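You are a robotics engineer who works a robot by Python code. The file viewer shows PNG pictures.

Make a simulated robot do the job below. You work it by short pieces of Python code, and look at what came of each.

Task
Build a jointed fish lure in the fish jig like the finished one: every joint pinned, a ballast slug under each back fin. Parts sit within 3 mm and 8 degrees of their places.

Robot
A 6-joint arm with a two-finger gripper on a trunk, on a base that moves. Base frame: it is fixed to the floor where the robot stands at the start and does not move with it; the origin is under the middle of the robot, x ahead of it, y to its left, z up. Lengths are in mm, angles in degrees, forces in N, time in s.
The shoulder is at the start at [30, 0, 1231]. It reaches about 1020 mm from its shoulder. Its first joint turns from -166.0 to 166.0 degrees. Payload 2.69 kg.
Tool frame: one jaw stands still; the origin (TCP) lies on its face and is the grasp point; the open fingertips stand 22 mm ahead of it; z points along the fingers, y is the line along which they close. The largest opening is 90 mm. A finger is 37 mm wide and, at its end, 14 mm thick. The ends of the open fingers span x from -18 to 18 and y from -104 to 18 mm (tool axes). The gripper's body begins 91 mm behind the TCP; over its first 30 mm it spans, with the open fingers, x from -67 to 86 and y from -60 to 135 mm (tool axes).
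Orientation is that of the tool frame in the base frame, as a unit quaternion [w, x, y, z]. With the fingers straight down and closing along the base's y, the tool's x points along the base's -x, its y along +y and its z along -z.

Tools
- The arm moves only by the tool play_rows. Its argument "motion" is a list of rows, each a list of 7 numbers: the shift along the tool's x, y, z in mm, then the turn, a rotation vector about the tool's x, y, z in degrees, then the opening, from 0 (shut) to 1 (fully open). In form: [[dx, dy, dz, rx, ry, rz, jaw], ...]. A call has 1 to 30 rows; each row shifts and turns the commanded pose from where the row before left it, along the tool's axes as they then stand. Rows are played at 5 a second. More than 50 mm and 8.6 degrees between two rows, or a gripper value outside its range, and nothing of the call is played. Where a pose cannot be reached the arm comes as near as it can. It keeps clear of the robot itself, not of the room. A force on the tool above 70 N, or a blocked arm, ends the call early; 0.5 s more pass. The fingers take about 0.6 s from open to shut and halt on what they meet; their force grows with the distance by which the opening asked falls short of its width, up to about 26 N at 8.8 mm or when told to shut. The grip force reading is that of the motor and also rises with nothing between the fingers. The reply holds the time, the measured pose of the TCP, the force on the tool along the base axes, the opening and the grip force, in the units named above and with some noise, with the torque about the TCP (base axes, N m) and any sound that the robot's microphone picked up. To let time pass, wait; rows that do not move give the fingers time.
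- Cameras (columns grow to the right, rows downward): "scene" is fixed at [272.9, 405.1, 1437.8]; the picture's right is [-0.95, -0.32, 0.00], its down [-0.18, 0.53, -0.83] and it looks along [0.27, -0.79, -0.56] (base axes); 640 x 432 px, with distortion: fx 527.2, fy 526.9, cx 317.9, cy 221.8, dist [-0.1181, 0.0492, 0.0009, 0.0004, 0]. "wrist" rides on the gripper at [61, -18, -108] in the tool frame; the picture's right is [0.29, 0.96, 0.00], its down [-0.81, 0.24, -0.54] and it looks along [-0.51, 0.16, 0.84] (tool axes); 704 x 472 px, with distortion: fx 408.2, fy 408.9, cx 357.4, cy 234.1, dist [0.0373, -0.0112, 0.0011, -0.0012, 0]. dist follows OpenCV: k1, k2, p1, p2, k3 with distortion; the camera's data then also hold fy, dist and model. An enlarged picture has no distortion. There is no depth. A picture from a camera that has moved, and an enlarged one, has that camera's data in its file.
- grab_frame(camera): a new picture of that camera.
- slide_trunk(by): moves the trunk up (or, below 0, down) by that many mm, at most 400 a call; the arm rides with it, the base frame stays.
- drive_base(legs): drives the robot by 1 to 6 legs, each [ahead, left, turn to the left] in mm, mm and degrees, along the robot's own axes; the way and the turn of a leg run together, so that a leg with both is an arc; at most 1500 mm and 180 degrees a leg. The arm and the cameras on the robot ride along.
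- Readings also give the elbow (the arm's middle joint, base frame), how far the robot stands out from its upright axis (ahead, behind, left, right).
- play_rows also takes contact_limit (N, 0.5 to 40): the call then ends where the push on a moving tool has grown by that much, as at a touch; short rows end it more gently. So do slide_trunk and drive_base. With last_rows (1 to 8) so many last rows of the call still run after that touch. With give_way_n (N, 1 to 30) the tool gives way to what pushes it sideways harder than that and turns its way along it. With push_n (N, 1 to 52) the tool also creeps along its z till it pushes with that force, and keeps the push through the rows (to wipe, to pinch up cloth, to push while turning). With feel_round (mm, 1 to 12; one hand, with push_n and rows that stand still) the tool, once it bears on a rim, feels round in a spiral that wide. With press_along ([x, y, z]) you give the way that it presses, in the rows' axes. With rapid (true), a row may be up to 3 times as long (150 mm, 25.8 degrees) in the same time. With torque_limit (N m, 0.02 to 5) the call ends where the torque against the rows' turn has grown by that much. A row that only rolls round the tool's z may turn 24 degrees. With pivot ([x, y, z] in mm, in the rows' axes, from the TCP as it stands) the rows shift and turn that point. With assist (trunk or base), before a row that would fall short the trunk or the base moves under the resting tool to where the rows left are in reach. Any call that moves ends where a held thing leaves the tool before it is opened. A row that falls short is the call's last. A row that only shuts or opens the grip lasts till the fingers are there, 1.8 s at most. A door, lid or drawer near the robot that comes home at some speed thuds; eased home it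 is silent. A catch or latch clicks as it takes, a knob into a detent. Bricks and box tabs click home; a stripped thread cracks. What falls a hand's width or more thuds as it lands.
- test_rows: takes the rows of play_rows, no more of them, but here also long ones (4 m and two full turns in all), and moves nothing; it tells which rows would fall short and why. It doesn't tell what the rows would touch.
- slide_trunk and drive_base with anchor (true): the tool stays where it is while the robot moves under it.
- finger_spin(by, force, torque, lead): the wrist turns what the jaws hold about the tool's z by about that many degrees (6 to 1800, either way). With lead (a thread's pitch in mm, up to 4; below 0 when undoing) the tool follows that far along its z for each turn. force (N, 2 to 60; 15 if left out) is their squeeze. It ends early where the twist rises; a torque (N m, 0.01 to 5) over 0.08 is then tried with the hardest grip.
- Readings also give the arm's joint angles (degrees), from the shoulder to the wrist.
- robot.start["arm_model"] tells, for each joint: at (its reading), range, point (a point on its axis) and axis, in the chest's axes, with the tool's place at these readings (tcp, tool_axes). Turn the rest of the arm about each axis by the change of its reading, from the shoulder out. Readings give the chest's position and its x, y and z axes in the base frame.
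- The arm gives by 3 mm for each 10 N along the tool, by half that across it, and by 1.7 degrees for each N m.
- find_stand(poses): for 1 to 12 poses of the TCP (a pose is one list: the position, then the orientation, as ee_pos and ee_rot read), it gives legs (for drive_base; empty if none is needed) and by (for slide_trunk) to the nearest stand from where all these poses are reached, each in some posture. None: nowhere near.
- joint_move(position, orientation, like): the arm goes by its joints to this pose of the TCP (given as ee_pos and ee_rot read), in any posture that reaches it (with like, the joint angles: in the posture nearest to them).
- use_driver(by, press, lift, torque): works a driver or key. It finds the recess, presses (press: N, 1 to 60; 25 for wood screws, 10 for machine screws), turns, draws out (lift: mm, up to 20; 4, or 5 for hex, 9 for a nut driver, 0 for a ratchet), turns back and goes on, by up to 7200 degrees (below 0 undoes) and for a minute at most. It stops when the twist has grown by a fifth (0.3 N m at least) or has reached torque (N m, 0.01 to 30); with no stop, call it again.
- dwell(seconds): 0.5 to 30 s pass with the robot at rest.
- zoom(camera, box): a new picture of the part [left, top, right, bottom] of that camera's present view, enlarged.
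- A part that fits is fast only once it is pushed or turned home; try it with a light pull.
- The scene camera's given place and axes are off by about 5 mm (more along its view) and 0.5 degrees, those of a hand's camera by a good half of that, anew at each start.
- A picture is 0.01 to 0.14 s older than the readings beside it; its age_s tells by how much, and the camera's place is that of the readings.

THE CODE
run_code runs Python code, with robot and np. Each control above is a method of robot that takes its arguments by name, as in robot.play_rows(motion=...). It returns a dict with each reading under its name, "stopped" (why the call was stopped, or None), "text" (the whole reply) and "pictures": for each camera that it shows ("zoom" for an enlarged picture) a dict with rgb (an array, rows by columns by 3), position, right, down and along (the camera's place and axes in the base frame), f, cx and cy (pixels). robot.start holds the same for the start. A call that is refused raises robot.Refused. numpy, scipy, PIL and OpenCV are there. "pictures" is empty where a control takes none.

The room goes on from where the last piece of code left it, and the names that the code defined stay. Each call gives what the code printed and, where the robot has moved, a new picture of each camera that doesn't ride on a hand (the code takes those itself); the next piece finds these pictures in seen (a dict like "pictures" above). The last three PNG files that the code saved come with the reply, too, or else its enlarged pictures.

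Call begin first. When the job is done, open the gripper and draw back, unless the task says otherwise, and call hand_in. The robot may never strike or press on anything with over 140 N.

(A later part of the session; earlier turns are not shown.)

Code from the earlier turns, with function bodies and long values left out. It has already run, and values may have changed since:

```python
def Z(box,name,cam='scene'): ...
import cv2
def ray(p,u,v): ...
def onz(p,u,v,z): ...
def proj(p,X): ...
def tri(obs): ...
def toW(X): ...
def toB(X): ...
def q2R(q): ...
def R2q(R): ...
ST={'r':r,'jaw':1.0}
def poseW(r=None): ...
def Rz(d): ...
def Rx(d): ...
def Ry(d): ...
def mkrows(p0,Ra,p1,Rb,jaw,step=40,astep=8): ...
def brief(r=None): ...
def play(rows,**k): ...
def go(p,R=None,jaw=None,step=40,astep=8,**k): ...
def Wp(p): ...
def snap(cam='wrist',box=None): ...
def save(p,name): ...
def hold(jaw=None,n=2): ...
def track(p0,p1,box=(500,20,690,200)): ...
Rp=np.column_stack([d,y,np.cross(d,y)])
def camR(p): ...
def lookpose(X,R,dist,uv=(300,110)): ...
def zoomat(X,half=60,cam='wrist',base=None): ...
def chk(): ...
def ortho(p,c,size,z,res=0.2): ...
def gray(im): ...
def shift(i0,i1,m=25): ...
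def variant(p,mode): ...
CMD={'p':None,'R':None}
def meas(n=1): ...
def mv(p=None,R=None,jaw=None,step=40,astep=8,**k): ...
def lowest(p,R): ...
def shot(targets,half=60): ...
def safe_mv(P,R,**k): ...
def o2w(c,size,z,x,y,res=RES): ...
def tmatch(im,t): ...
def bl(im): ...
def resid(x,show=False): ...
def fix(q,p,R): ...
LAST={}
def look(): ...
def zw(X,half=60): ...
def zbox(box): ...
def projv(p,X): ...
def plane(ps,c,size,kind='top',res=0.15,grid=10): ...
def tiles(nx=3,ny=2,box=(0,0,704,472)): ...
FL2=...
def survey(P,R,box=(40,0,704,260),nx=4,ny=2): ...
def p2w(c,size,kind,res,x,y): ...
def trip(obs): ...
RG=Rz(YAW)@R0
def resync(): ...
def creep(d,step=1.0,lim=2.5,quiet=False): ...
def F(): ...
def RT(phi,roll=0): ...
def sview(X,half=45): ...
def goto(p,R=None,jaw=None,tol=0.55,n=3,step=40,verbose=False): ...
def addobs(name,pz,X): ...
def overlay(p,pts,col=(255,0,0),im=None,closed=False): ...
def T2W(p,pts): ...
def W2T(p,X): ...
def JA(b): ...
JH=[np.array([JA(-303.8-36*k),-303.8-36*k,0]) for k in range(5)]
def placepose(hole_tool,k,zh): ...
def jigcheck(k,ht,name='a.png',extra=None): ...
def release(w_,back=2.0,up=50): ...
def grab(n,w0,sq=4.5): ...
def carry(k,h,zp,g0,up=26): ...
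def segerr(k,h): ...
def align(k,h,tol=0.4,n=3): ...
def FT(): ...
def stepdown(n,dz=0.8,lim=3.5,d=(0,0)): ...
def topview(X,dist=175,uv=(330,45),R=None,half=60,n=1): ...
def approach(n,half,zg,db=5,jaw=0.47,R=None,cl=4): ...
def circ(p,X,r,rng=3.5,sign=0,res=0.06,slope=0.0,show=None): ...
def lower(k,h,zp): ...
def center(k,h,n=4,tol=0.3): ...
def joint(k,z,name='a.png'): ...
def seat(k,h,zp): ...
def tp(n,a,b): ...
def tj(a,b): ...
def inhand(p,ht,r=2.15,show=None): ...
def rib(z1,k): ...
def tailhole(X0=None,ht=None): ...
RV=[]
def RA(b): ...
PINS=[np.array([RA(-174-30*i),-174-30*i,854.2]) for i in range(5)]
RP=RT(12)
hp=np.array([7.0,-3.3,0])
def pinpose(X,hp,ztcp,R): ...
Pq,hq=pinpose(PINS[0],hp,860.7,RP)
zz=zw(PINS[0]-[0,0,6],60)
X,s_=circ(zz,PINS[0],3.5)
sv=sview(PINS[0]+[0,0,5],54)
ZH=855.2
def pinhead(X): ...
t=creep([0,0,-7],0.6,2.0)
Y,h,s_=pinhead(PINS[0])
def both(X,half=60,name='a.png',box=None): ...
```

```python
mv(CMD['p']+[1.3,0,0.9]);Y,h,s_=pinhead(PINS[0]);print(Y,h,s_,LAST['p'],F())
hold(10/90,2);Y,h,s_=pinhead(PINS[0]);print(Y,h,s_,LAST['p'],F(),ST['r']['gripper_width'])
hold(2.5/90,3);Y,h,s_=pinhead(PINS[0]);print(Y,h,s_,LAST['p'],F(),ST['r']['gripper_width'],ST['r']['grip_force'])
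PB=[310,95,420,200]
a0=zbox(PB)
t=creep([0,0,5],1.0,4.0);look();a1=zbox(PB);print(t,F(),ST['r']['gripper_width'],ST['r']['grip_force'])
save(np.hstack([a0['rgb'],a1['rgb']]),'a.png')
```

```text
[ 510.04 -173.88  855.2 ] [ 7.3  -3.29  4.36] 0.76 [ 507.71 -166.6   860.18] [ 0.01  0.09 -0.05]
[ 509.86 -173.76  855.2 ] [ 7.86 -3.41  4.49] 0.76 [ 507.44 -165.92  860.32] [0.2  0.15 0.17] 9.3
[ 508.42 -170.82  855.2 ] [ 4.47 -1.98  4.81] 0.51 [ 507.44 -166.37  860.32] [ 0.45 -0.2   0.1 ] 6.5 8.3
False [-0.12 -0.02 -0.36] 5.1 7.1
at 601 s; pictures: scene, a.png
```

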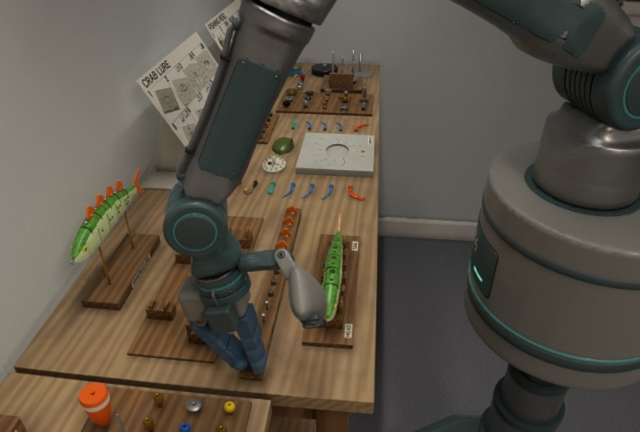

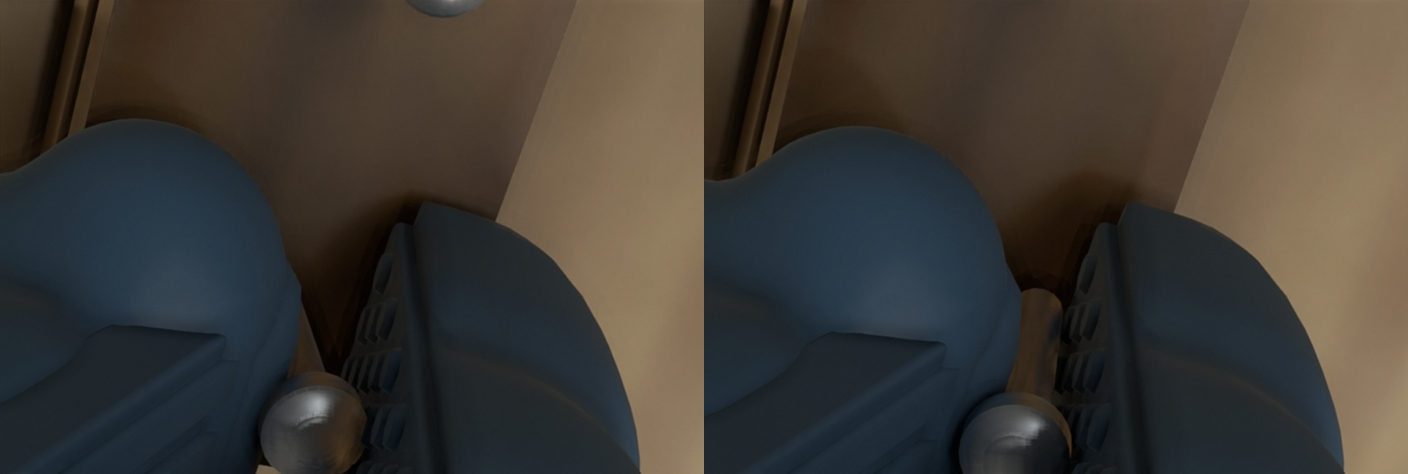

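```python
mv(CMD['p']+[0,0,12],step=4);mv(CMD['p']+[0,0,60],step=15)
P=np.array([480,-180,1120.])
mv([470,-200,1000],RG);mv(P,Rp);look();print(ST['r']['gripper_width'],ST['r']['grip_force'])
a1=zbox([310,105,420,230]);sv=sview(T2W(LAST['b'],[0,-10,5]),54)
save(np.hstack([a1['rgb'][:435],sv['rgb'][:435]]),'a.png')
```

```text
5.1 7.3
at 607 s; pictures: scene, a.png
```

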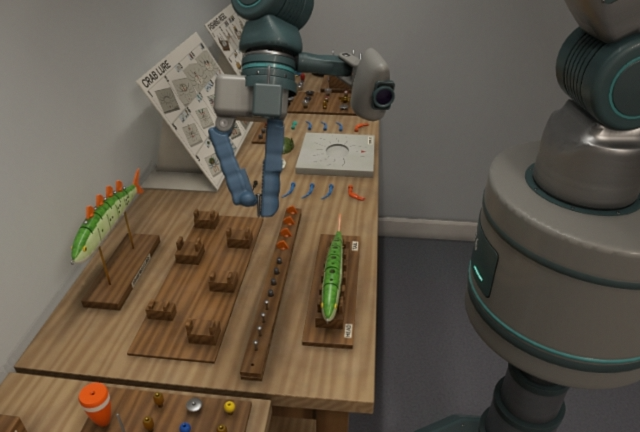

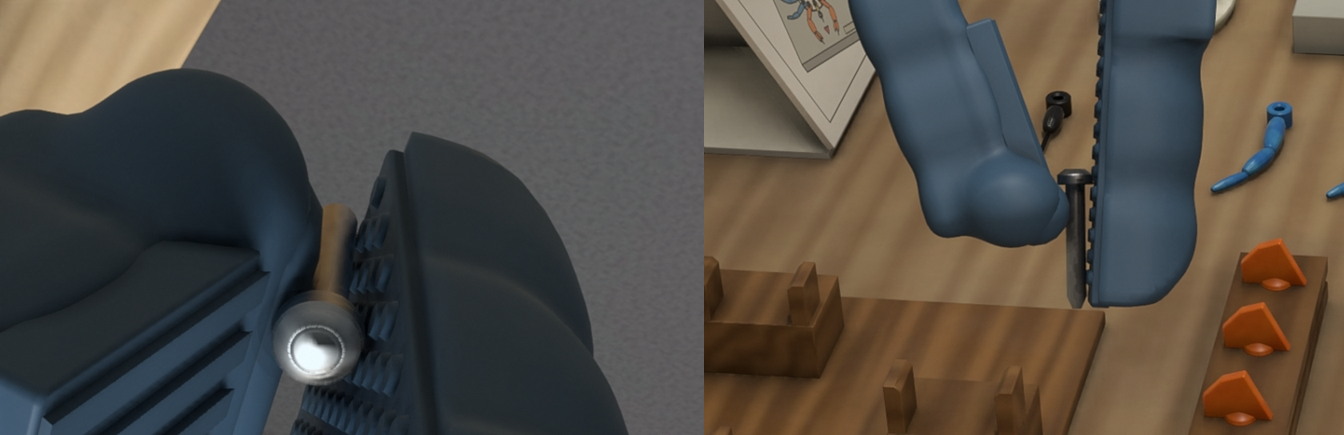

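```python
def tplane(p,z,c=(5,-4),size=(26,20),res=0.04):
    # picture of the tool plane z=const; right=+x, down=+y
    n=int(size[0]/res);m=int(size[1]/res)
    I,J=np.meshgrid(c[0]+(np.arange(n)-(n-1)/2)*res,c[1]+(np.arange(m)-(m-1)/2)*res)
    X=T2W(p,np.stack([I,J,np.full_like(I,z)],-1));u,v=projv(p,X)
    im=cv2.remap(p['rgb'],u.astype(np.float32),v.astype(np.float32),cv2.INTER_CUBIC)
    im=np.clip(255*(im/255.)**0.7,0,255).astype(np.uint8);ov=im.copy()
    for g in range(-60,60,2):
        t=int(round((g-c[0])/res+(n-1)/2));cv2.line(ov,(t,0),(t,m),(0,255,255),1);cv2.putText(ov,str(g),(t+2,10),0,0.35,(255,255,255),1);cv2.putText(im,str(g),(t+2,10),0,0.35,(255,255,255),1)
        t=int(round((g-c[1])/res+(m-1)/2));cv2.line(ov,(0,t),(n,t),(0,255,255),1);cv2.putText(ov,str(g),(1,t-2),0,0.35,(255,255,255),1);cv2.putText(im,str(g),(1,t-2),0,0.35,(255,255,255),1)
    return cv2.addWeighted(im,0.78,ov,0.22,0)
mv([440,-300,1000],RG)
RI=RT(-3.7);tip=np.array([7.5,-2.2,22.4])
HZ=[903,906.3,903,894.5,882.8]
def holeX(k): return np.array([JH[k][0]+0.3,JH[k][1],HZ[k]])
goto(holeX(1)+[0,0,16]-RI@tip,RI,n=2,tol=0.7,step=20)
a1=zbox([310,105,420,230]);
save(np.hstack([tplane(a1,-4),tplane(a1,19.8)]),'b.png')
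X,s_=circ(zw(holeX(1),60),holeX(1),2.6);print(X,s_,LAST['p'])
both(holeX(1)+[0,0,10])
```

```text
[ 406.   -339.92  906.3 ] 0.6648763418197632 [ 401.9  -332.    944.36]
at 612 s; pictures: scene, b.png, a.png
```

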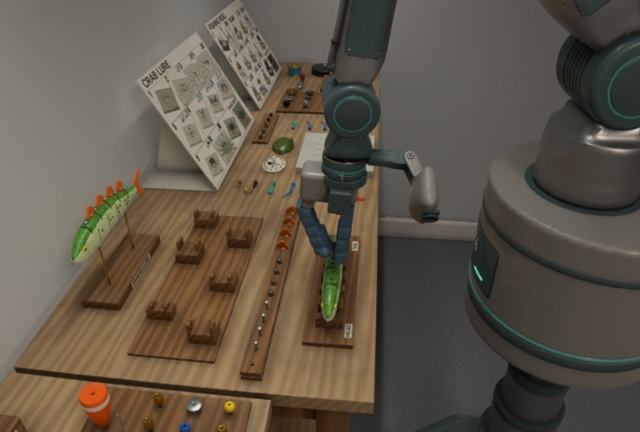

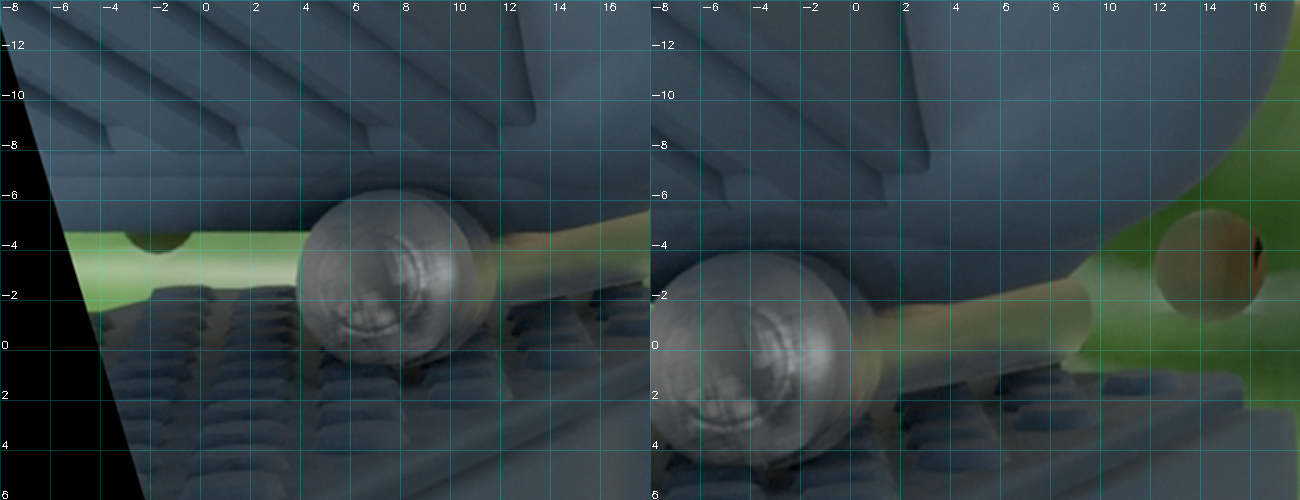

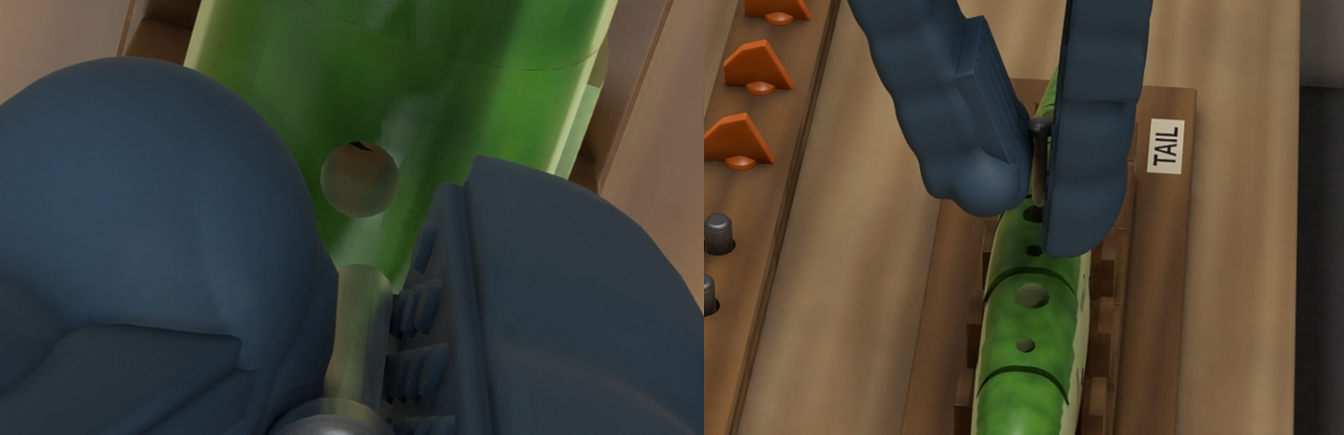

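```python
tip=np.array([7.8,-0.85,22.4]);RI=RT(-4.4)
HS=[-0.14,0.02,0.15,0.29,0.33]
def pinerr(k,tip,show=None):
    look();Xh=holeX(k);zz=zw(Xh,60);X,s_=circ(zz,Xh,2.6,2.5,slope=HS[k],show=show);T=T2W(zz,tip)
    Xp=None
    if k<4:
        Pk=np.array([Xh[0]+0.1,Xh[1]-18,[904.8,904.6,898,886.9][k]]);Xp,sp=circ(zw(Pk,60),Pk,4.95,2.5,slope=[-0.09,0.08,0.22,0.34][k]);ep=(T-Xp-[-0.1,18,0])[:2]
    else: ep=None;sp=0
    e=T-X;print('  err',e,'score',round(s_,2),'via pocket',ep,round(sp,2),'hole',X[:2]);return e,s_,ep
def pinalign(k,tip,tol=0.35,n=3,R=None):
    for i in range(n+1):
        e,s_,ep=pinerr(k,tip)
        if np.abs(e[:2]).max()<tol or i==n or s_<0.25: break
        d=-0.8*e*[1,1,0]
        if np.abs(d).max()<0.6: d[2]=-0.6
        mv(CMD['p']+d)
    return e,ep
mv(holeX(1)+[0,0,10]-RI@tip,RI);e,ep=pinalign(1,tip)
creep([0,0,-(e[2]-4.5)],1.5,2.0);e,ep=pinalign(1,tip);both(holeX(1)+[0,0,4])
```

```text
err [-0.34  1.18 10.45] score 0.66 via pocket [-0.22  0.94] 0.72 hole [ 406.48 -340.34]
  err [-0.3   0.31  9.35] score 0.67 via pocket [-0.12 -0.05] 0.68 hole [ 406.66 -339.92]
  err [-0.04 -0.59  5.15] score 0.39 via pocket [ 0.14 -0.89] 0.69 hole [ 405.94 -340.4 ]
  err [0.96 0.4  4.77] score 0.35 via pocket [1.08 0.16] 0.74 hole [ 406.18 -339.86]
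  err [-0.09  0.45  4.58] score 0.44 via pocket [0.09 0.15] 0.71 hole [ 405.34 -339.86]
  err [-0.92 -0.44  4.19] score 0.33 via pocket [-0.8  -0.74] 0.68 hole [ 406.   -340.16]
at 619 s; pictures: scene, a.png
```

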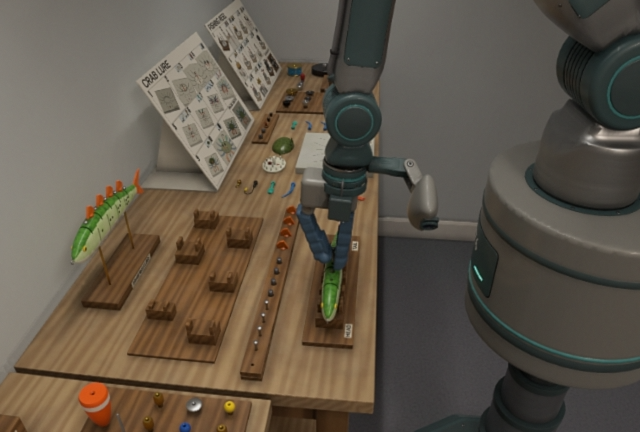

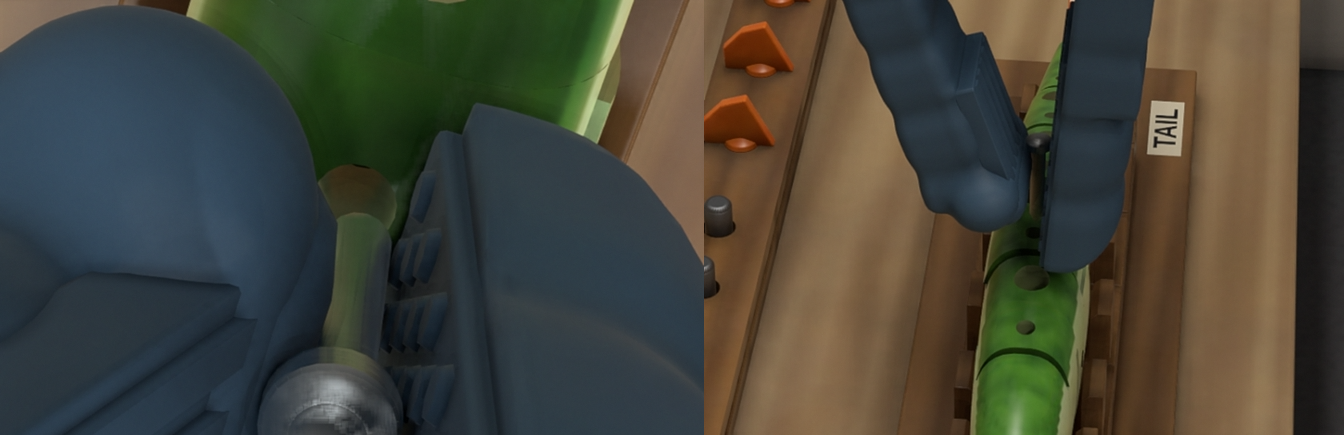

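```python
def touchalign(errf,tol=0.45,n=6,first=7,lim=2.0):
    for i in range(n):
        t=creep([0,0,-(first if i==0 else 3.5)],0.6,lim,True);e=errf();f=toW(ST['r']['mean force']);print('touch',t,'e',e,'z',round(LAST['p'][2],2),'F',f)
        if t and np.abs(e[:2]).max()<tol: return True
        if i==n-1 or np.abs(e[:2]).max()>3: return False
        mv(CMD['p']+[0,0,1.3]);mv(CMD['p']+[-0.7*e[0],-0.7*e[1],0.3])
def ef():
    e,s_,ep=pinerr(1,tip);return ep+[-0.15,0.28]
mv(CMD['p']+[0.6,0.3,0])
print(touchalign(ef));both(holeX(1)+[0,0,4])
```

```text
err [ 0.94  0.16 -1.06] score 0.24 via pocket [ 1.12 -0.02] 0.71 hole [ 406.36 -340.28]
touch True e [0.97 0.26] z 927.55 F [ 0.16 -0.27  0.08]
  err [ 0.83 -0.45 -0.92] score 0.26 via pocket [ 1.01 -0.75] 0.73 hole [ 406.54 -339.92]
touch True e [ 0.86 -0.47] z 927.69 F [-0.26  0.01  0.84]
  err [ 0.04 -0.01 -1.71] score 0.21 via pocket [ 0.16 -0.37] 0.68 hole [ 406.3  -340.76]
touch True e [ 0.01 -0.09] z 926.89 F [-0.03  0.19  0.22]
True
at 629 s; pictures: scene, a.png
```

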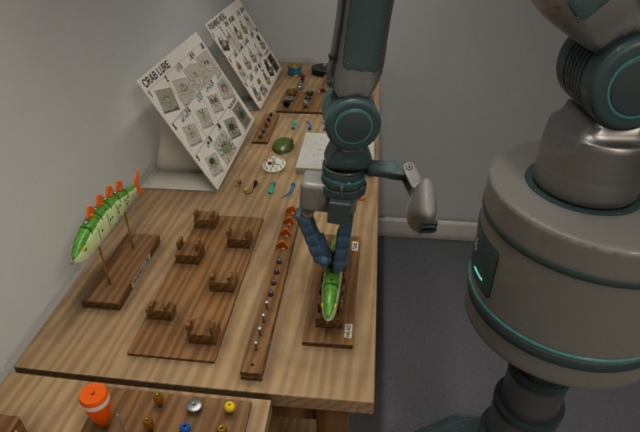

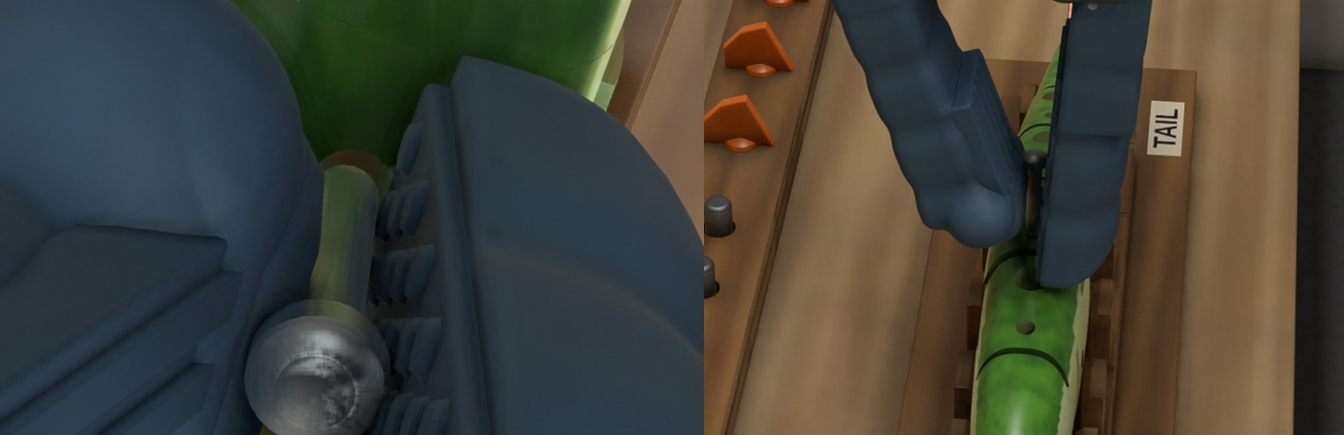

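```python
hold(11/90,3);look();a,sa=both(holeX(1)+[0,0,4])
mv(CMD['p']+[-3,0,1.0]);hold(None,2);look();both(holeX(1)+[0,0,4],name='b.png');print(F())
```

```text
[ 0.09 -0.27 -0.28]
at 633 s; pictures: scene, a.png, b.png
```

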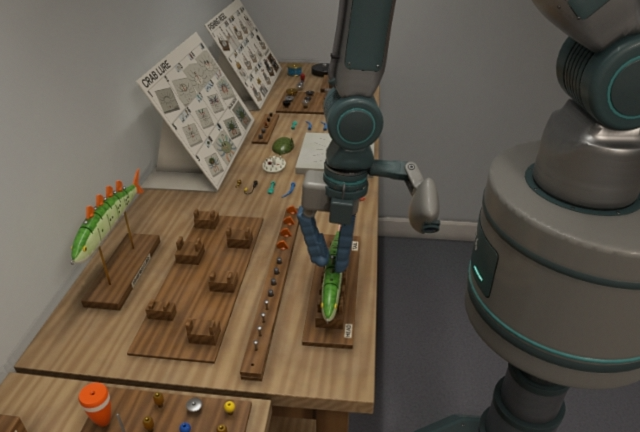

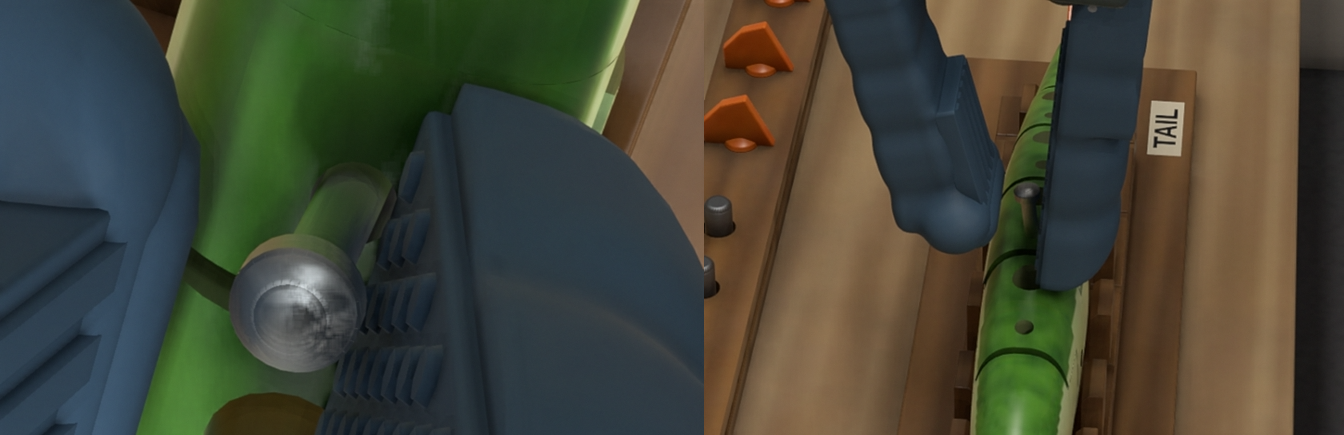

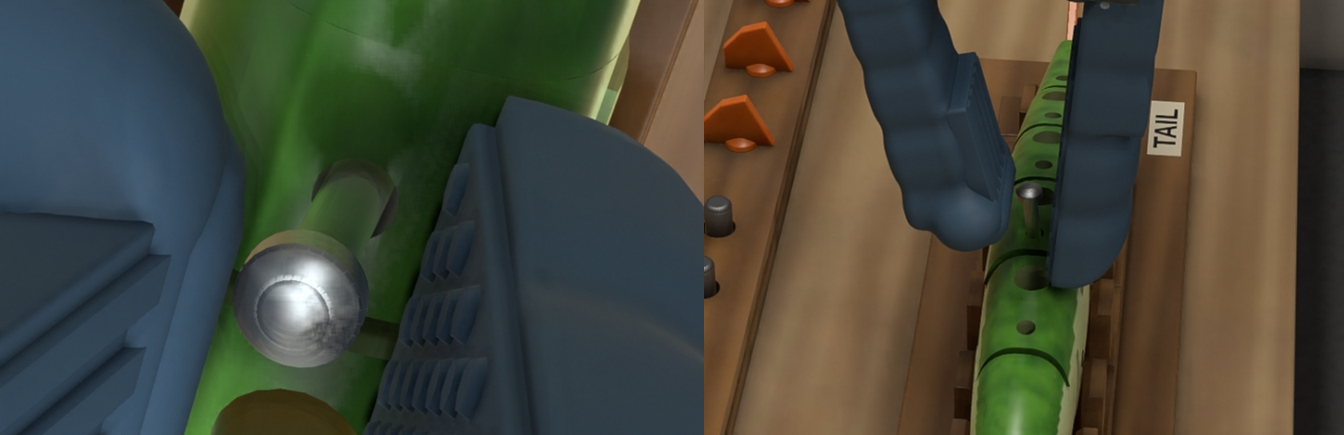

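```python
mv(CMD['p']+[0,0,25],step=8);mv(CMD['p']+[0,0,12],RG,jaw=0.7)
def lure_views(bs=(-290,-350,-410,-470),a=390,z=962):
    out=[]
    for b_ in bs:
        goto([a,b_,z],RG,n=0);out.append({'b':LAST['b'],'t':[zbox([220,0,400,120]),zbox([210,105,380,220]),zbox([190,205,360,320]),zbox([170,300,360,430])]})
    return out
LV=lure_views()
save(np.vstack([plane(v['t'],[405.5,-370,900],(220,30),'top',0.15,5) for v in LV]),'a.png');print([v['b']['position'] for v in LV])
save(sview([405,-360,900],54),'b.png')
```

```text
[array([ 407.32, -347.92, 1072.64]), array([ 405.73, -407.95, 1070.88]), array([ 406.62, -468.  , 1071.69]), array([ 407.09, -528.94, 1072.97])]
at 641 s; pictures: scene, a.png, b.png
```

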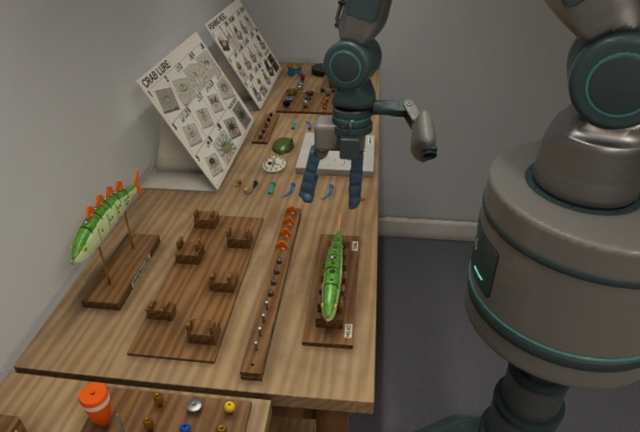

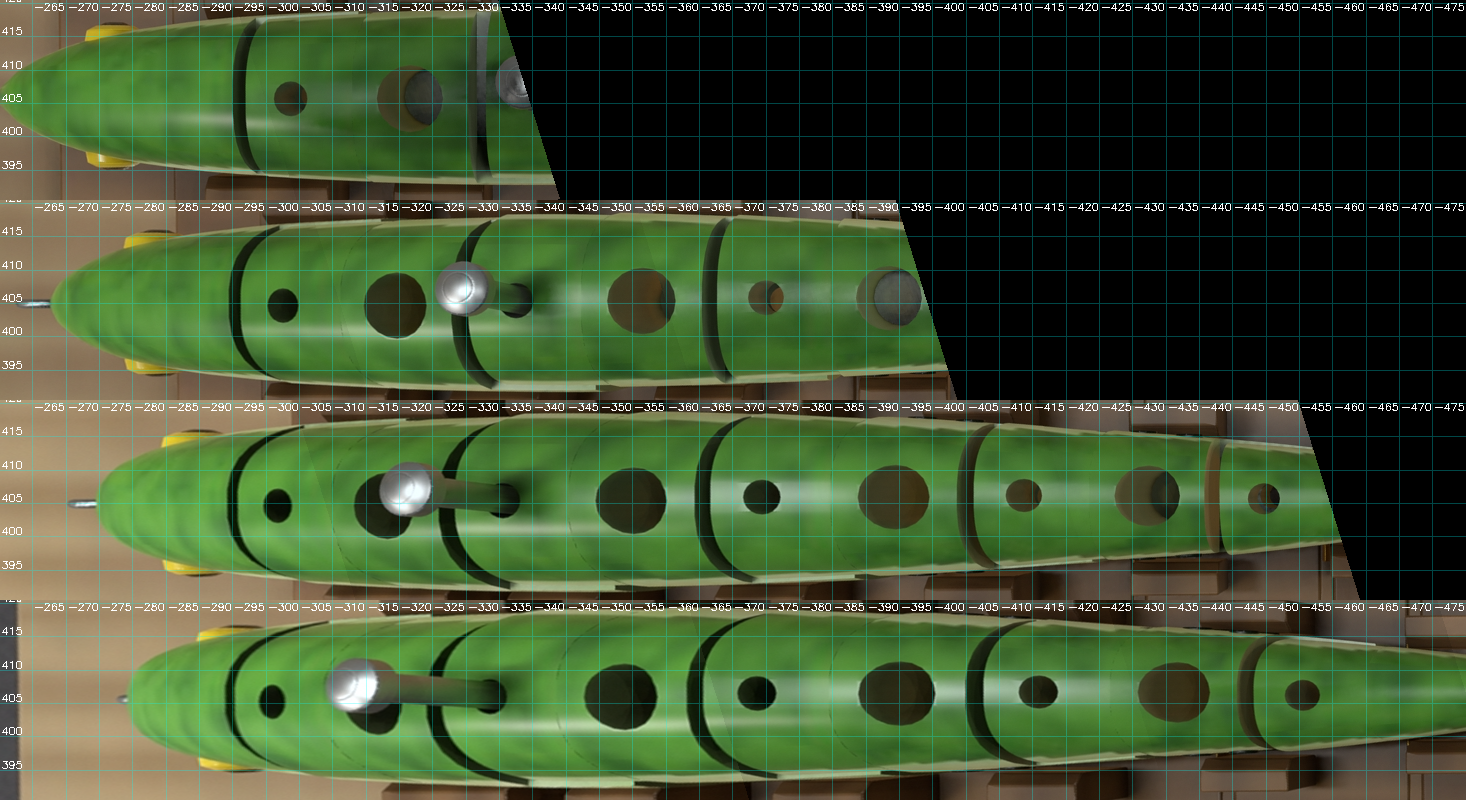

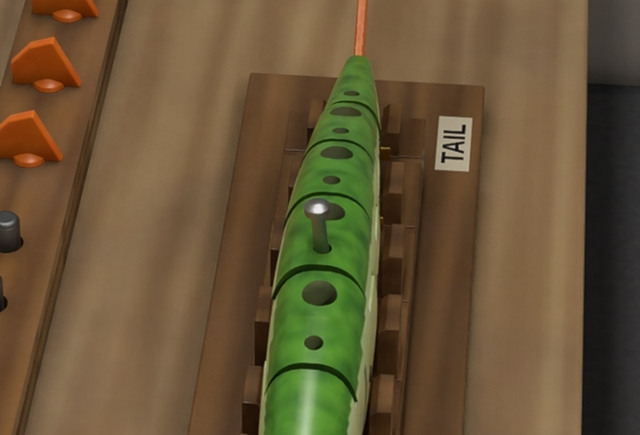

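```python
def lt(pts):
    return trip([(LV[i]['b']['position'],p2w([405.5,-370,900],(220,30),'top',0.15,x,y%200)) for i,x,y in pts])
LP={'h0':[(0,290.5,98.5),(1,283,305),(2,277.5,505.5),(3,272,702)],'p0':[(0,410,98.5),(1,395,305),(2,385,505)],'h1':[(1,515,300),(2,503,500),(3,490,696)],
'p1':[(1,641,300),(2,631,500.5),(3,620.5,696.5)],'h2':[(1,766,297),(2,761.5,497),(3,756.5,693)],'p2':[(1,889,297),(2,893.5,497),(3,896.5,693)],'h3':[(2,1024,495),(3,1038,692)],'p3':[(2,1147,495.5),(3,1173.5,692)],'h4':[(2,1264,498.5),(3,1302,695)],
'head':[(0,522,82),(1,463,288),(2,406,489),(3,352,685)]}
L3={}
for k,v in LP.items():
    L3[k],e=lt(v);print(k,L3[k],e)
```

```text
h0 [ 405.04 -304.31  902.63] [0.64 0.36 0.41 0.13]
p0 [ 405.05 -322.34  905.28] [0.66 0.39 0.33]
h1 [ 405.65 -339.54  905.21] [0.22 0.19 0.41]
p1 [ 405.6  -357.58  904.3 ] [0.17 0.22 0.38]
h2 [ 406.08 -375.42  902.01] [0.21 0.2  0.4 ]
p2 [ 406.07 -393.37  898.35] [0.2  0.21 0.4 ]
h3 [ 406.38 -411.76  893.79] [0.22 0.22]
p3 [ 406.33 -429.65  887.88] [0.26 0.26]
h4 [ 405.81 -447.82  882.11] [0.27 0.27]
head [ 407.42 -339.52  921.46] [0.61 0.4  0.41 0.22]
at 641 s; pictures: none, as the robot has not moved
```

```python
ph=np.array([407.4,-339.6,922.7]);ft=np.array([0,5.0,22.0])
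goto(ph+[0,0,12]-RG@ft,RG,jaw=0.25,n=2,tol=0.6)
mv(CMD['p']+[0,0,-9]);look();print(LAST['p'],F())
def push(d,n,lim):
    d=np.array(d,float)
    for i in range(n):
        mv(CMD['p']+d);f,tq=FT();print('   tipz',round(poseW()[0][2]-22,1),'cmd',round(CMD['p'][2]-22,1),f)
        if np.linalg.norm(f)>lim: return True
    return False
push([0,0,-1.2],3,2.5);push([-0.15,0,-1.2],6,3)
save(sview([405,-340,912],40),'a.png')
```

```text
[ 413.74 -339.69  946.38] [ 0.14  0.33 -0.06]
   tipz 925.1 cmd 924.5 [-0.17 -0.1   0.16]
   tipz 923.2 cmd 923.3 [-0.03 -0.34 -0.04]
   tipz 921.3 cmd 922.1 [ 0.51 -0.07  1.72]
   tipz 920.8 cmd 920.9 [0.21 0.08 2.35]
   tipz 920.0 cmd 919.7 [-0.18 -0.07  3.63]
at 654 s; pictures: scene, a.png
```

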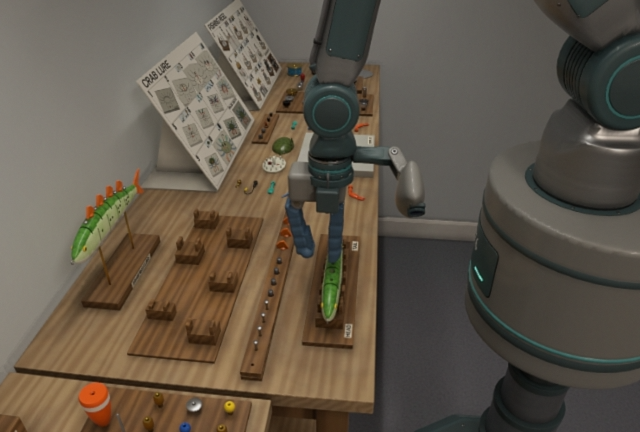

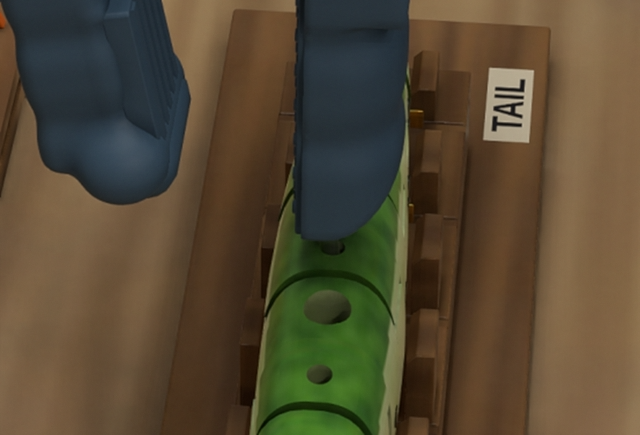

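```python
push([-0.17,0,-1.2],9,9)
save(sview([405,-340,912],40),'a.png')
```

```text
tipz 919.5 cmd 918.5 [-0.49 -0.31  4.99]
   tipz 919.4 cmd 917.3 [-0.57 -0.39  6.48]
   tipz 916.9 cmd 916.1 [-0.64 -0.33  8.36]
   tipz 918.0 cmd 914.9 [-0.62 -1.02  9.53]
at 659 s; pictures: scene, a.png
```

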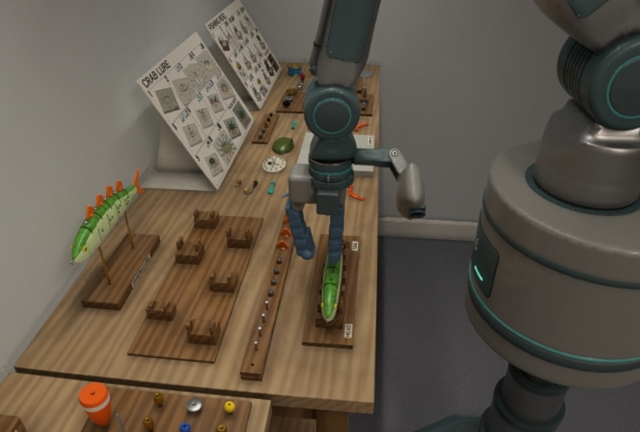

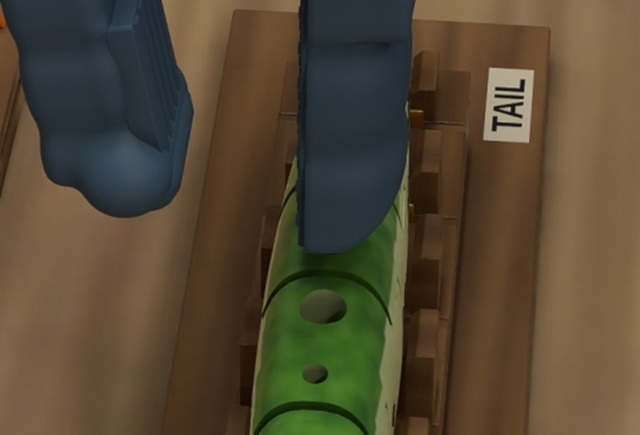

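```python
mv(CMD['p']+[0,0,8],step=2);mv(CMD['p']+[-12,0,12],step=10);look()
zz=zw([405.6,-339.6,912],60);sv=sview([405,-340,912],54)
save(np.hstack([plane(zz,[405.6,-335,905.5],(40,30),'top',0.07,5)[:428],sv['rgb'][:428]]),'a.png');print(zz['position'])
```

```text
[ 418.77 -398.94 1065.17]
at 662 s; pictures: scene, a.png
```

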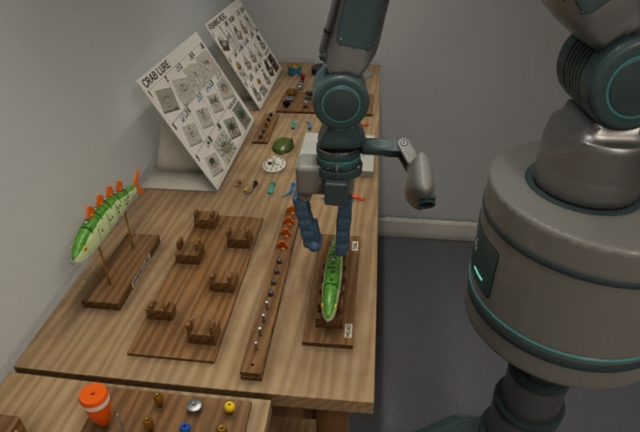

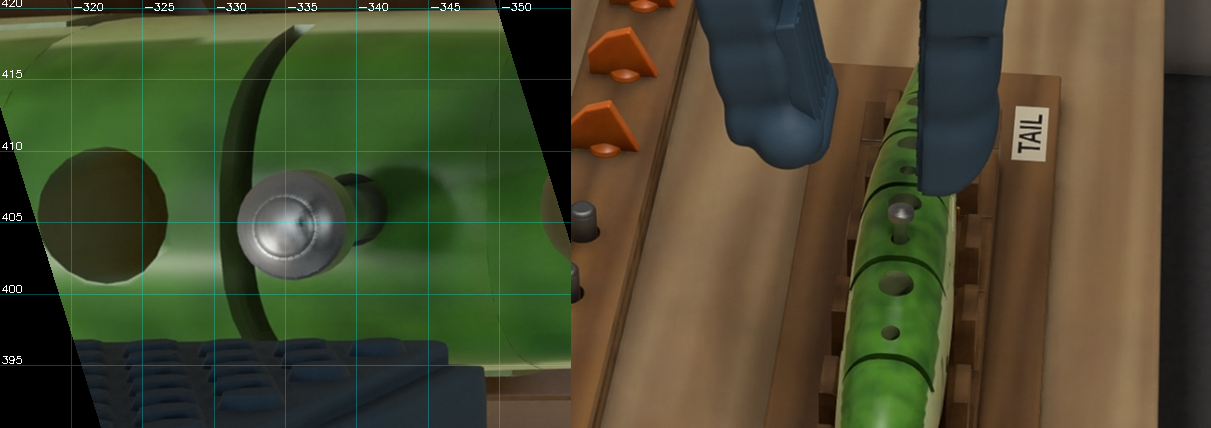

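```python
def push(d,n,lim,zmin=0):
    d=np.array(d,float);out=[]
    for i in range(n):
        mv(CMD['p']+d);p,R,b=meas();f=toW(ST['r']['mean force']);snd=[l for l in ST['r']['text'].split('\n') if 'sound' in l or 'click' in l]
        print('   tipz',round(p[2]-22,1),'cmd',round(CMD['p'][2]-22,1),f,snd or '');out.append((p[2]-22,f[2]))
        if np.linalg.norm(f)>lim or p[2]-22<zmin: break
    return out
_play=play
def play(rows,**k):
    r=_play(rows,**k)
    for l in r['text'].split('\n'):
        if any(w in l.lower() for w in('sound','click','thud','heard','crack')): print('   >>',l)
    return r
ph=np.array([405.8,-339.7,917.6])
goto(ph+[0,0,3]-RG@ft,RG,jaw=0.25,n=2,tol=0.6,step=10)
o=push([0,0,-1.5],14,30)
save(sview([405,-340,912],40),'a.png')
```

```text
tipz 918.5 cmd 919.1 [-0.16 -0.28  0.15] 
   tipz 917.0 cmd 917.6 [-0.16 -0.08 -0.04] 
   tipz 917.7 cmd 916.1 [ 0.31 -0.42  1.48] 
   tipz 917.5 cmd 914.6 [-0.46 -0.66  5.65] 
   tipz 916.6 cmd 913.1 [-0.2   0.54  9.2 ] 
   tipz 914.2 cmd 911.6 [-0.63  0.29  7.37] 
   tipz 912.5 cmd 910.1 [-0.4   0.23  7.77] 
   tipz 910.9 cmd 908.6 [-0.75 -0.47  8.17] 
   >> heard: snap
   tipz 909.1 cmd 907.1 [-0.98 -0.07  7.94] 
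   tipz 908.7 cmd 905.6 [0.14 0.17 9.3 ] 
   tipz 908.7 cmd 904.1 [-0.17 -0.1  11.  ] 
   tipz 908.5 cmd 902.6 [-1.23 -0.14 17.34] 
   tipz 908.3 cmd 901.1 [-0.66  1.76 23.9 ] 
   tipz 907.3 cmd 899.6 [-1.78  0.39 26.65]
at 679 s; pictures: scene, a.png
```

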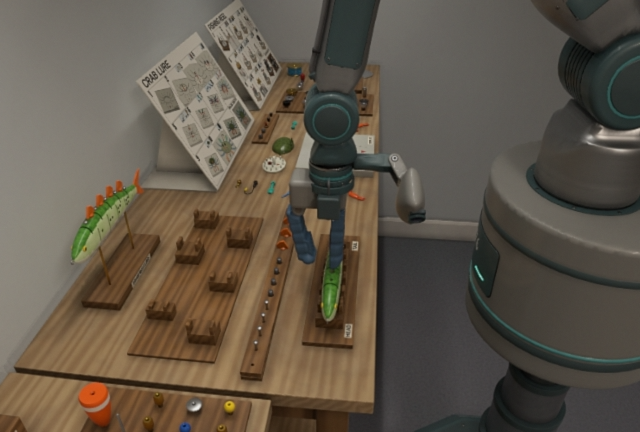

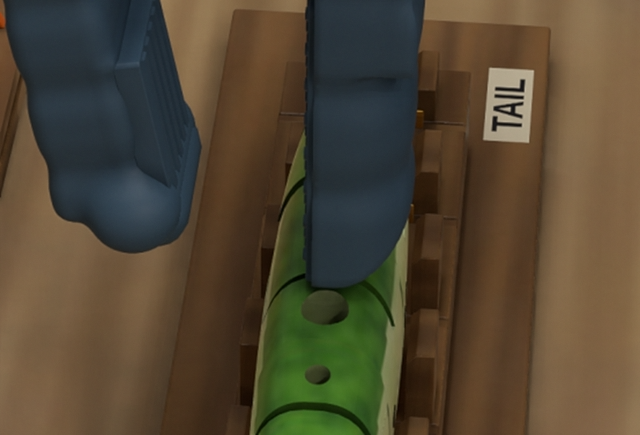

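```python
mv(CMD['p']+[0,0,12],step=3);mv(CMD['p']+[-12,0,16],step=10);look();both([405.6,-339.6,908],name='b.png')
def pickpin(i,x=7.5):
    hp=np.array([x,-3.3,0]);Pq,hq=pinpose(PINS[i],hp,860.2,RP)
    mv([CMD['p'][0],CMD['p'][1],max(CMD['p'][2],950)]);mv([Pq[0]-3,Pq[1],945],RP,jaw=15/90);goto(Pq+[-3,0,22],RP,n=2,tol=0.7,step=15)
    Y,h,s_=pinhead(PINS[i]);print('seen',Y,s_)
    creep(Pq+[-3,0,3]-CMD['p'],2.5,2.5);t=creep([0,0,-7],0.6,2.0);Y,h,s_=pinhead(PINS[i]);print(t,h,s_,LAST['p'])
    if not t or abs(LAST['p'][2]-858.9)>1.6 or s_<0.5: return False
    mv(CMD['p']+[0,0,1.2])
    for j in range(3):
        Y,h,s_=pinhead(PINS[i]);print('  ',h,s_,LAST['p'][2])
        da=-3.35-h[1];db=x-h[0]
        if abs(da)<0.45 and abs(db)<1: break
        mv(CMD['p']+[0.85*da,0.8*db,0.6*(860.2-LAST['p'][2])])
    hold(10/90,2);hold(2.5/90,3);print(F(),ST['r']['gripper_width'],ST['r']['grip_force'])
    t=creep([0,0,6],1.0,4.0);print(t,F(),ST['r']['gripper_width'],ST['r']['grip_force'])
    if t: return False
    mv(CMD['p']+[0,0,14],step=4);look();a1=zbox([305,95,425,230])
    save(np.hstack([tplane(a1,-4,(7,-4)),tplane(a1,19.8,(7,-4))]),'a.png');print(ST['r']['gripper_width'],ST['r']['grip_force'],circ(a1,T2W(a1,[x,-2.9,-4]),3.5));return a1
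a1=pickpin(1,8.5)
```

```text
seen [ 509.33 -203.64  855.2 ] 0.79
  touch: stopped in row 9: the force on the tool changed by as much as was asked; the commanded pos p [ 505.04 -195.43  858.88] F [ 1.   -1.46  2.3 ] mean [ 0.14 -1.06  1.21]
True [ 8.11 -5.15  2.68] 0.83 [ 505.04 -195.43  858.88]
   [ 8.67 -5.45  4.79] 0.84 860.9917344333691
   [ 7.64 -4.33  4.41] 0.78 860.4050435070349
   [ 8.45 -3.33  4.36] 0.75 860.1442881855199
[ 1.51  0.03 -0.19] 6.8 25.0
False [ 0.16 -0.44 -0.03] 5.2 24.0
5.2 24.5 (array([ 510.97, -203.36,  883.35]), 0.4761311411857605)
at 703 s; pictures: scene, b.png, a.png
```

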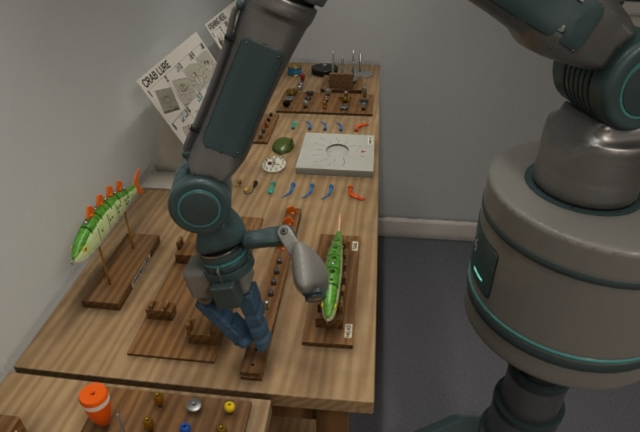

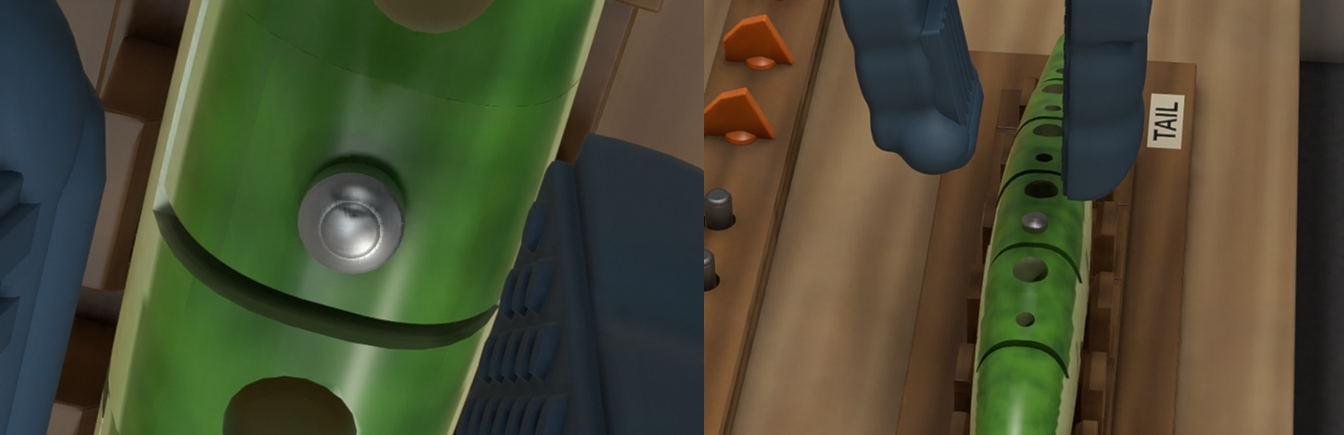

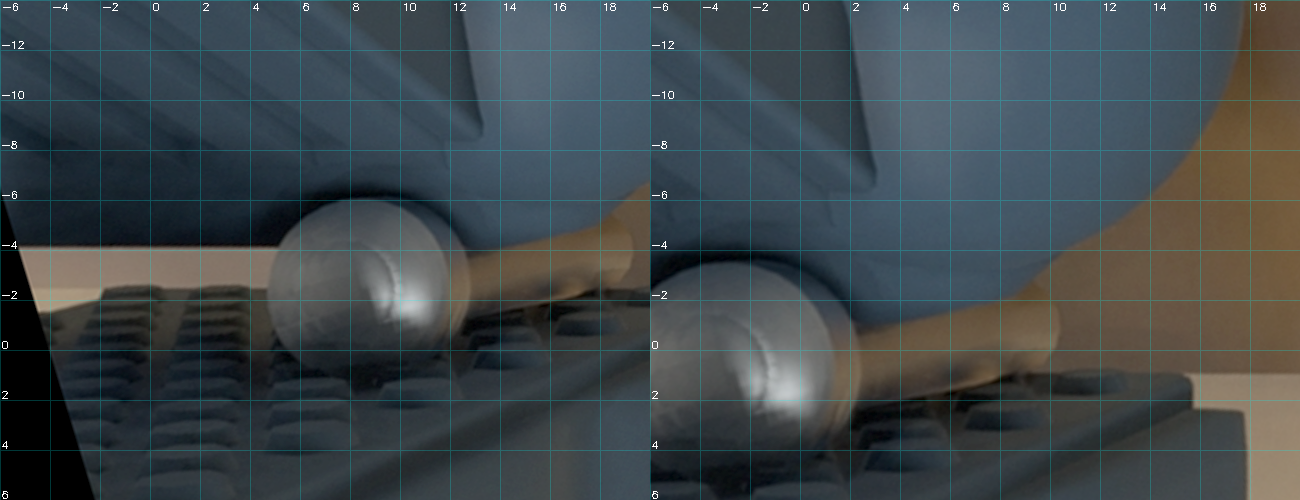

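```python
def profile(name='b.png',c=(0,-8,10)):
    mv([CMD['p'][0],CMD['p'][1],max(CMD['p'][2],960)]);mv([470,-200,1000],RG);mv([480,-180,1120.],Rp);look()
    sv=sview(T2W(LAST['b'],c),54)
    res=0.07;n=int(40/res);m=int(50/res)
    Y,Z_=np.meshgrid(-10+(np.arange(n)-(n-1)/2)*res,12+(np.arange(m)-(m-1)/2)*res)
    X=T2W(LAST['b'],np.stack([np.zeros_like(Y),Y,Z_],-1));u,v=projv(sv,X)
    im=cv2.remap(sv['rgb'],u.astype(np.float32),v.astype(np.float32),cv2.INTER_CUBIC);ov=im.copy()
    for g in range(-30,40,5):
        t=int(round((g+10)/res+(n-1)/2));cv2.line(ov,(t,0),(t,m),(0,255,255),1);cv2.putText(im,str(g),(t+2,10),0,0.35,(255,255,255),1)
        t=int(round((g-12)/res+(m-1)/2));cv2.line(ov,(0,t),(n,t),(0,255,255),1);cv2.putText(im,str(g),(1,t-2),0,0.35,(255,255,255),1)
    im=cv2.addWeighted(im,0.8,ov,0.2,0);save(im,name);mv([450,-280,1010],RG);return im
profile()
HZ=[902.6,905.6,902.2,893.8,882.1]
tip=np.array([8.5,-0.45,22.4]);RI=RT(-4.6)
goto(holeX(0)+[0,0,10]-RI@tip,RI,n=1,tol=0.7,step=20);e,ep=pinalign(0,tip,n=1);both(holeX(0)+[0,0,6])
```

```text
err [-0.22  0.07 10.48] score 0.71 via pocket [-0.28 -0.23] 0.65 hole [ 405.37 -304.58]
at 713 s; pictures: scene, b.png, a.png
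```

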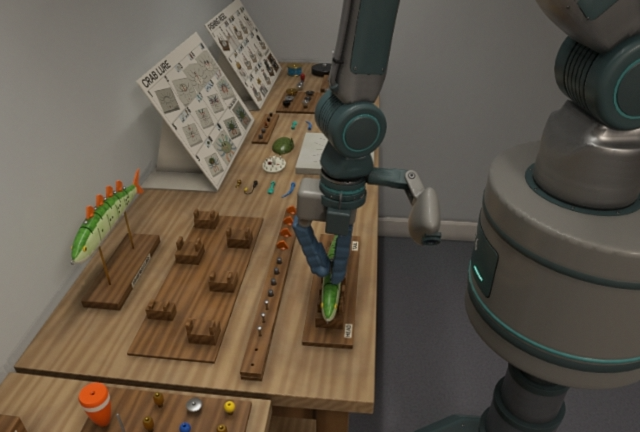

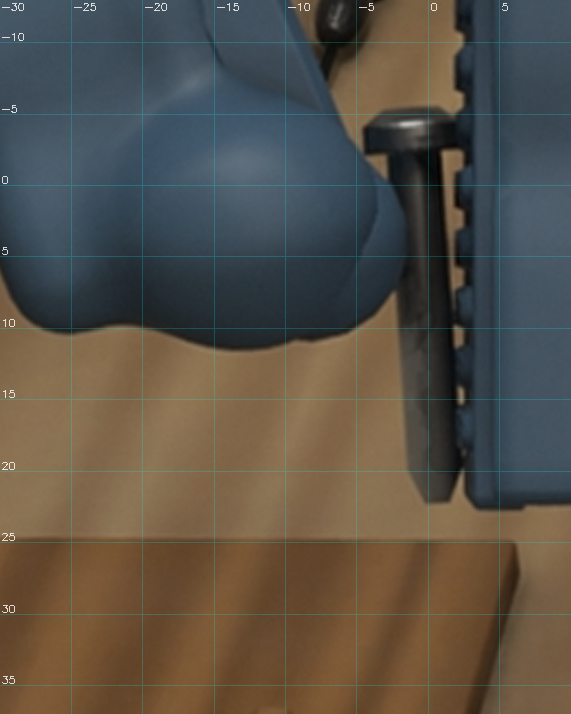

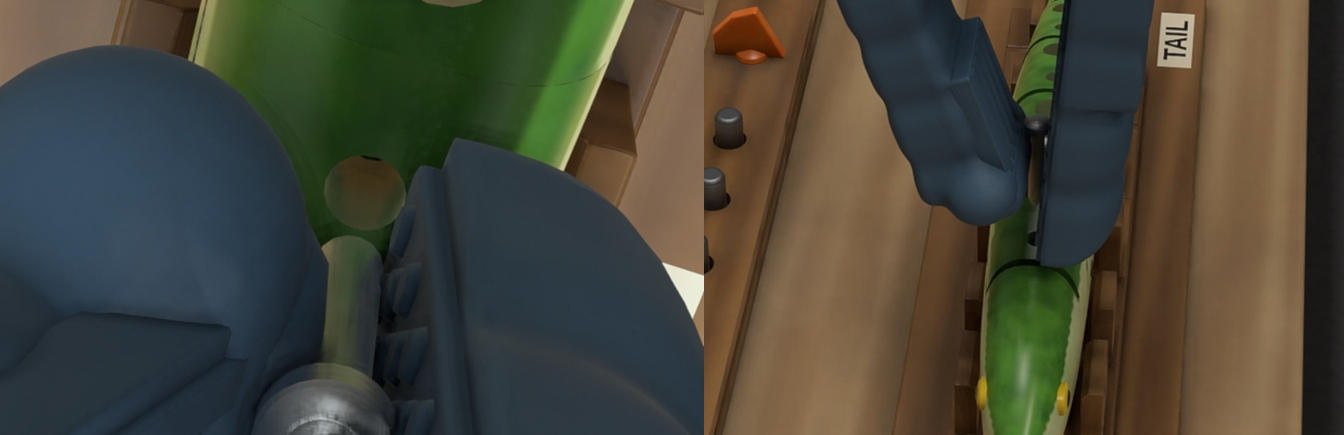

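```python
def ef():
    e,s_,ep=pinerr(0,tip);return ep+[0.05,0.3]
creep([0,0,-6],1.5,2.0)
ok=touchalign(ef,0.45,7);print(ok);both(holeX(0)+[0,0,4],name='b.png')
if ok:
    hold(11/90,3);mv(CMD['p']+[-3,0,1.0]);look();both(holeX(0)+[0,0,4])
```

```text
err [ 0.49  0.54 -0.58] score 0.31 via pocket [0.43 0.24] 0.64 hole [ 405.49 -305.36]
touch True e [0.48 0.54] z 924.55 F [0.05 0.3  0.32]
  err [ 0.46 -0.37  0.6 ] score 0.26 via pocket [ 0.34 -0.55] 0.71 hole [ 405.85 -304.28]
touch True e [ 0.39 -0.25] z 925.59 F [-0.19 -0.08  0.53]
True
at 723 s; pictures: scene, b.png, a.png
```

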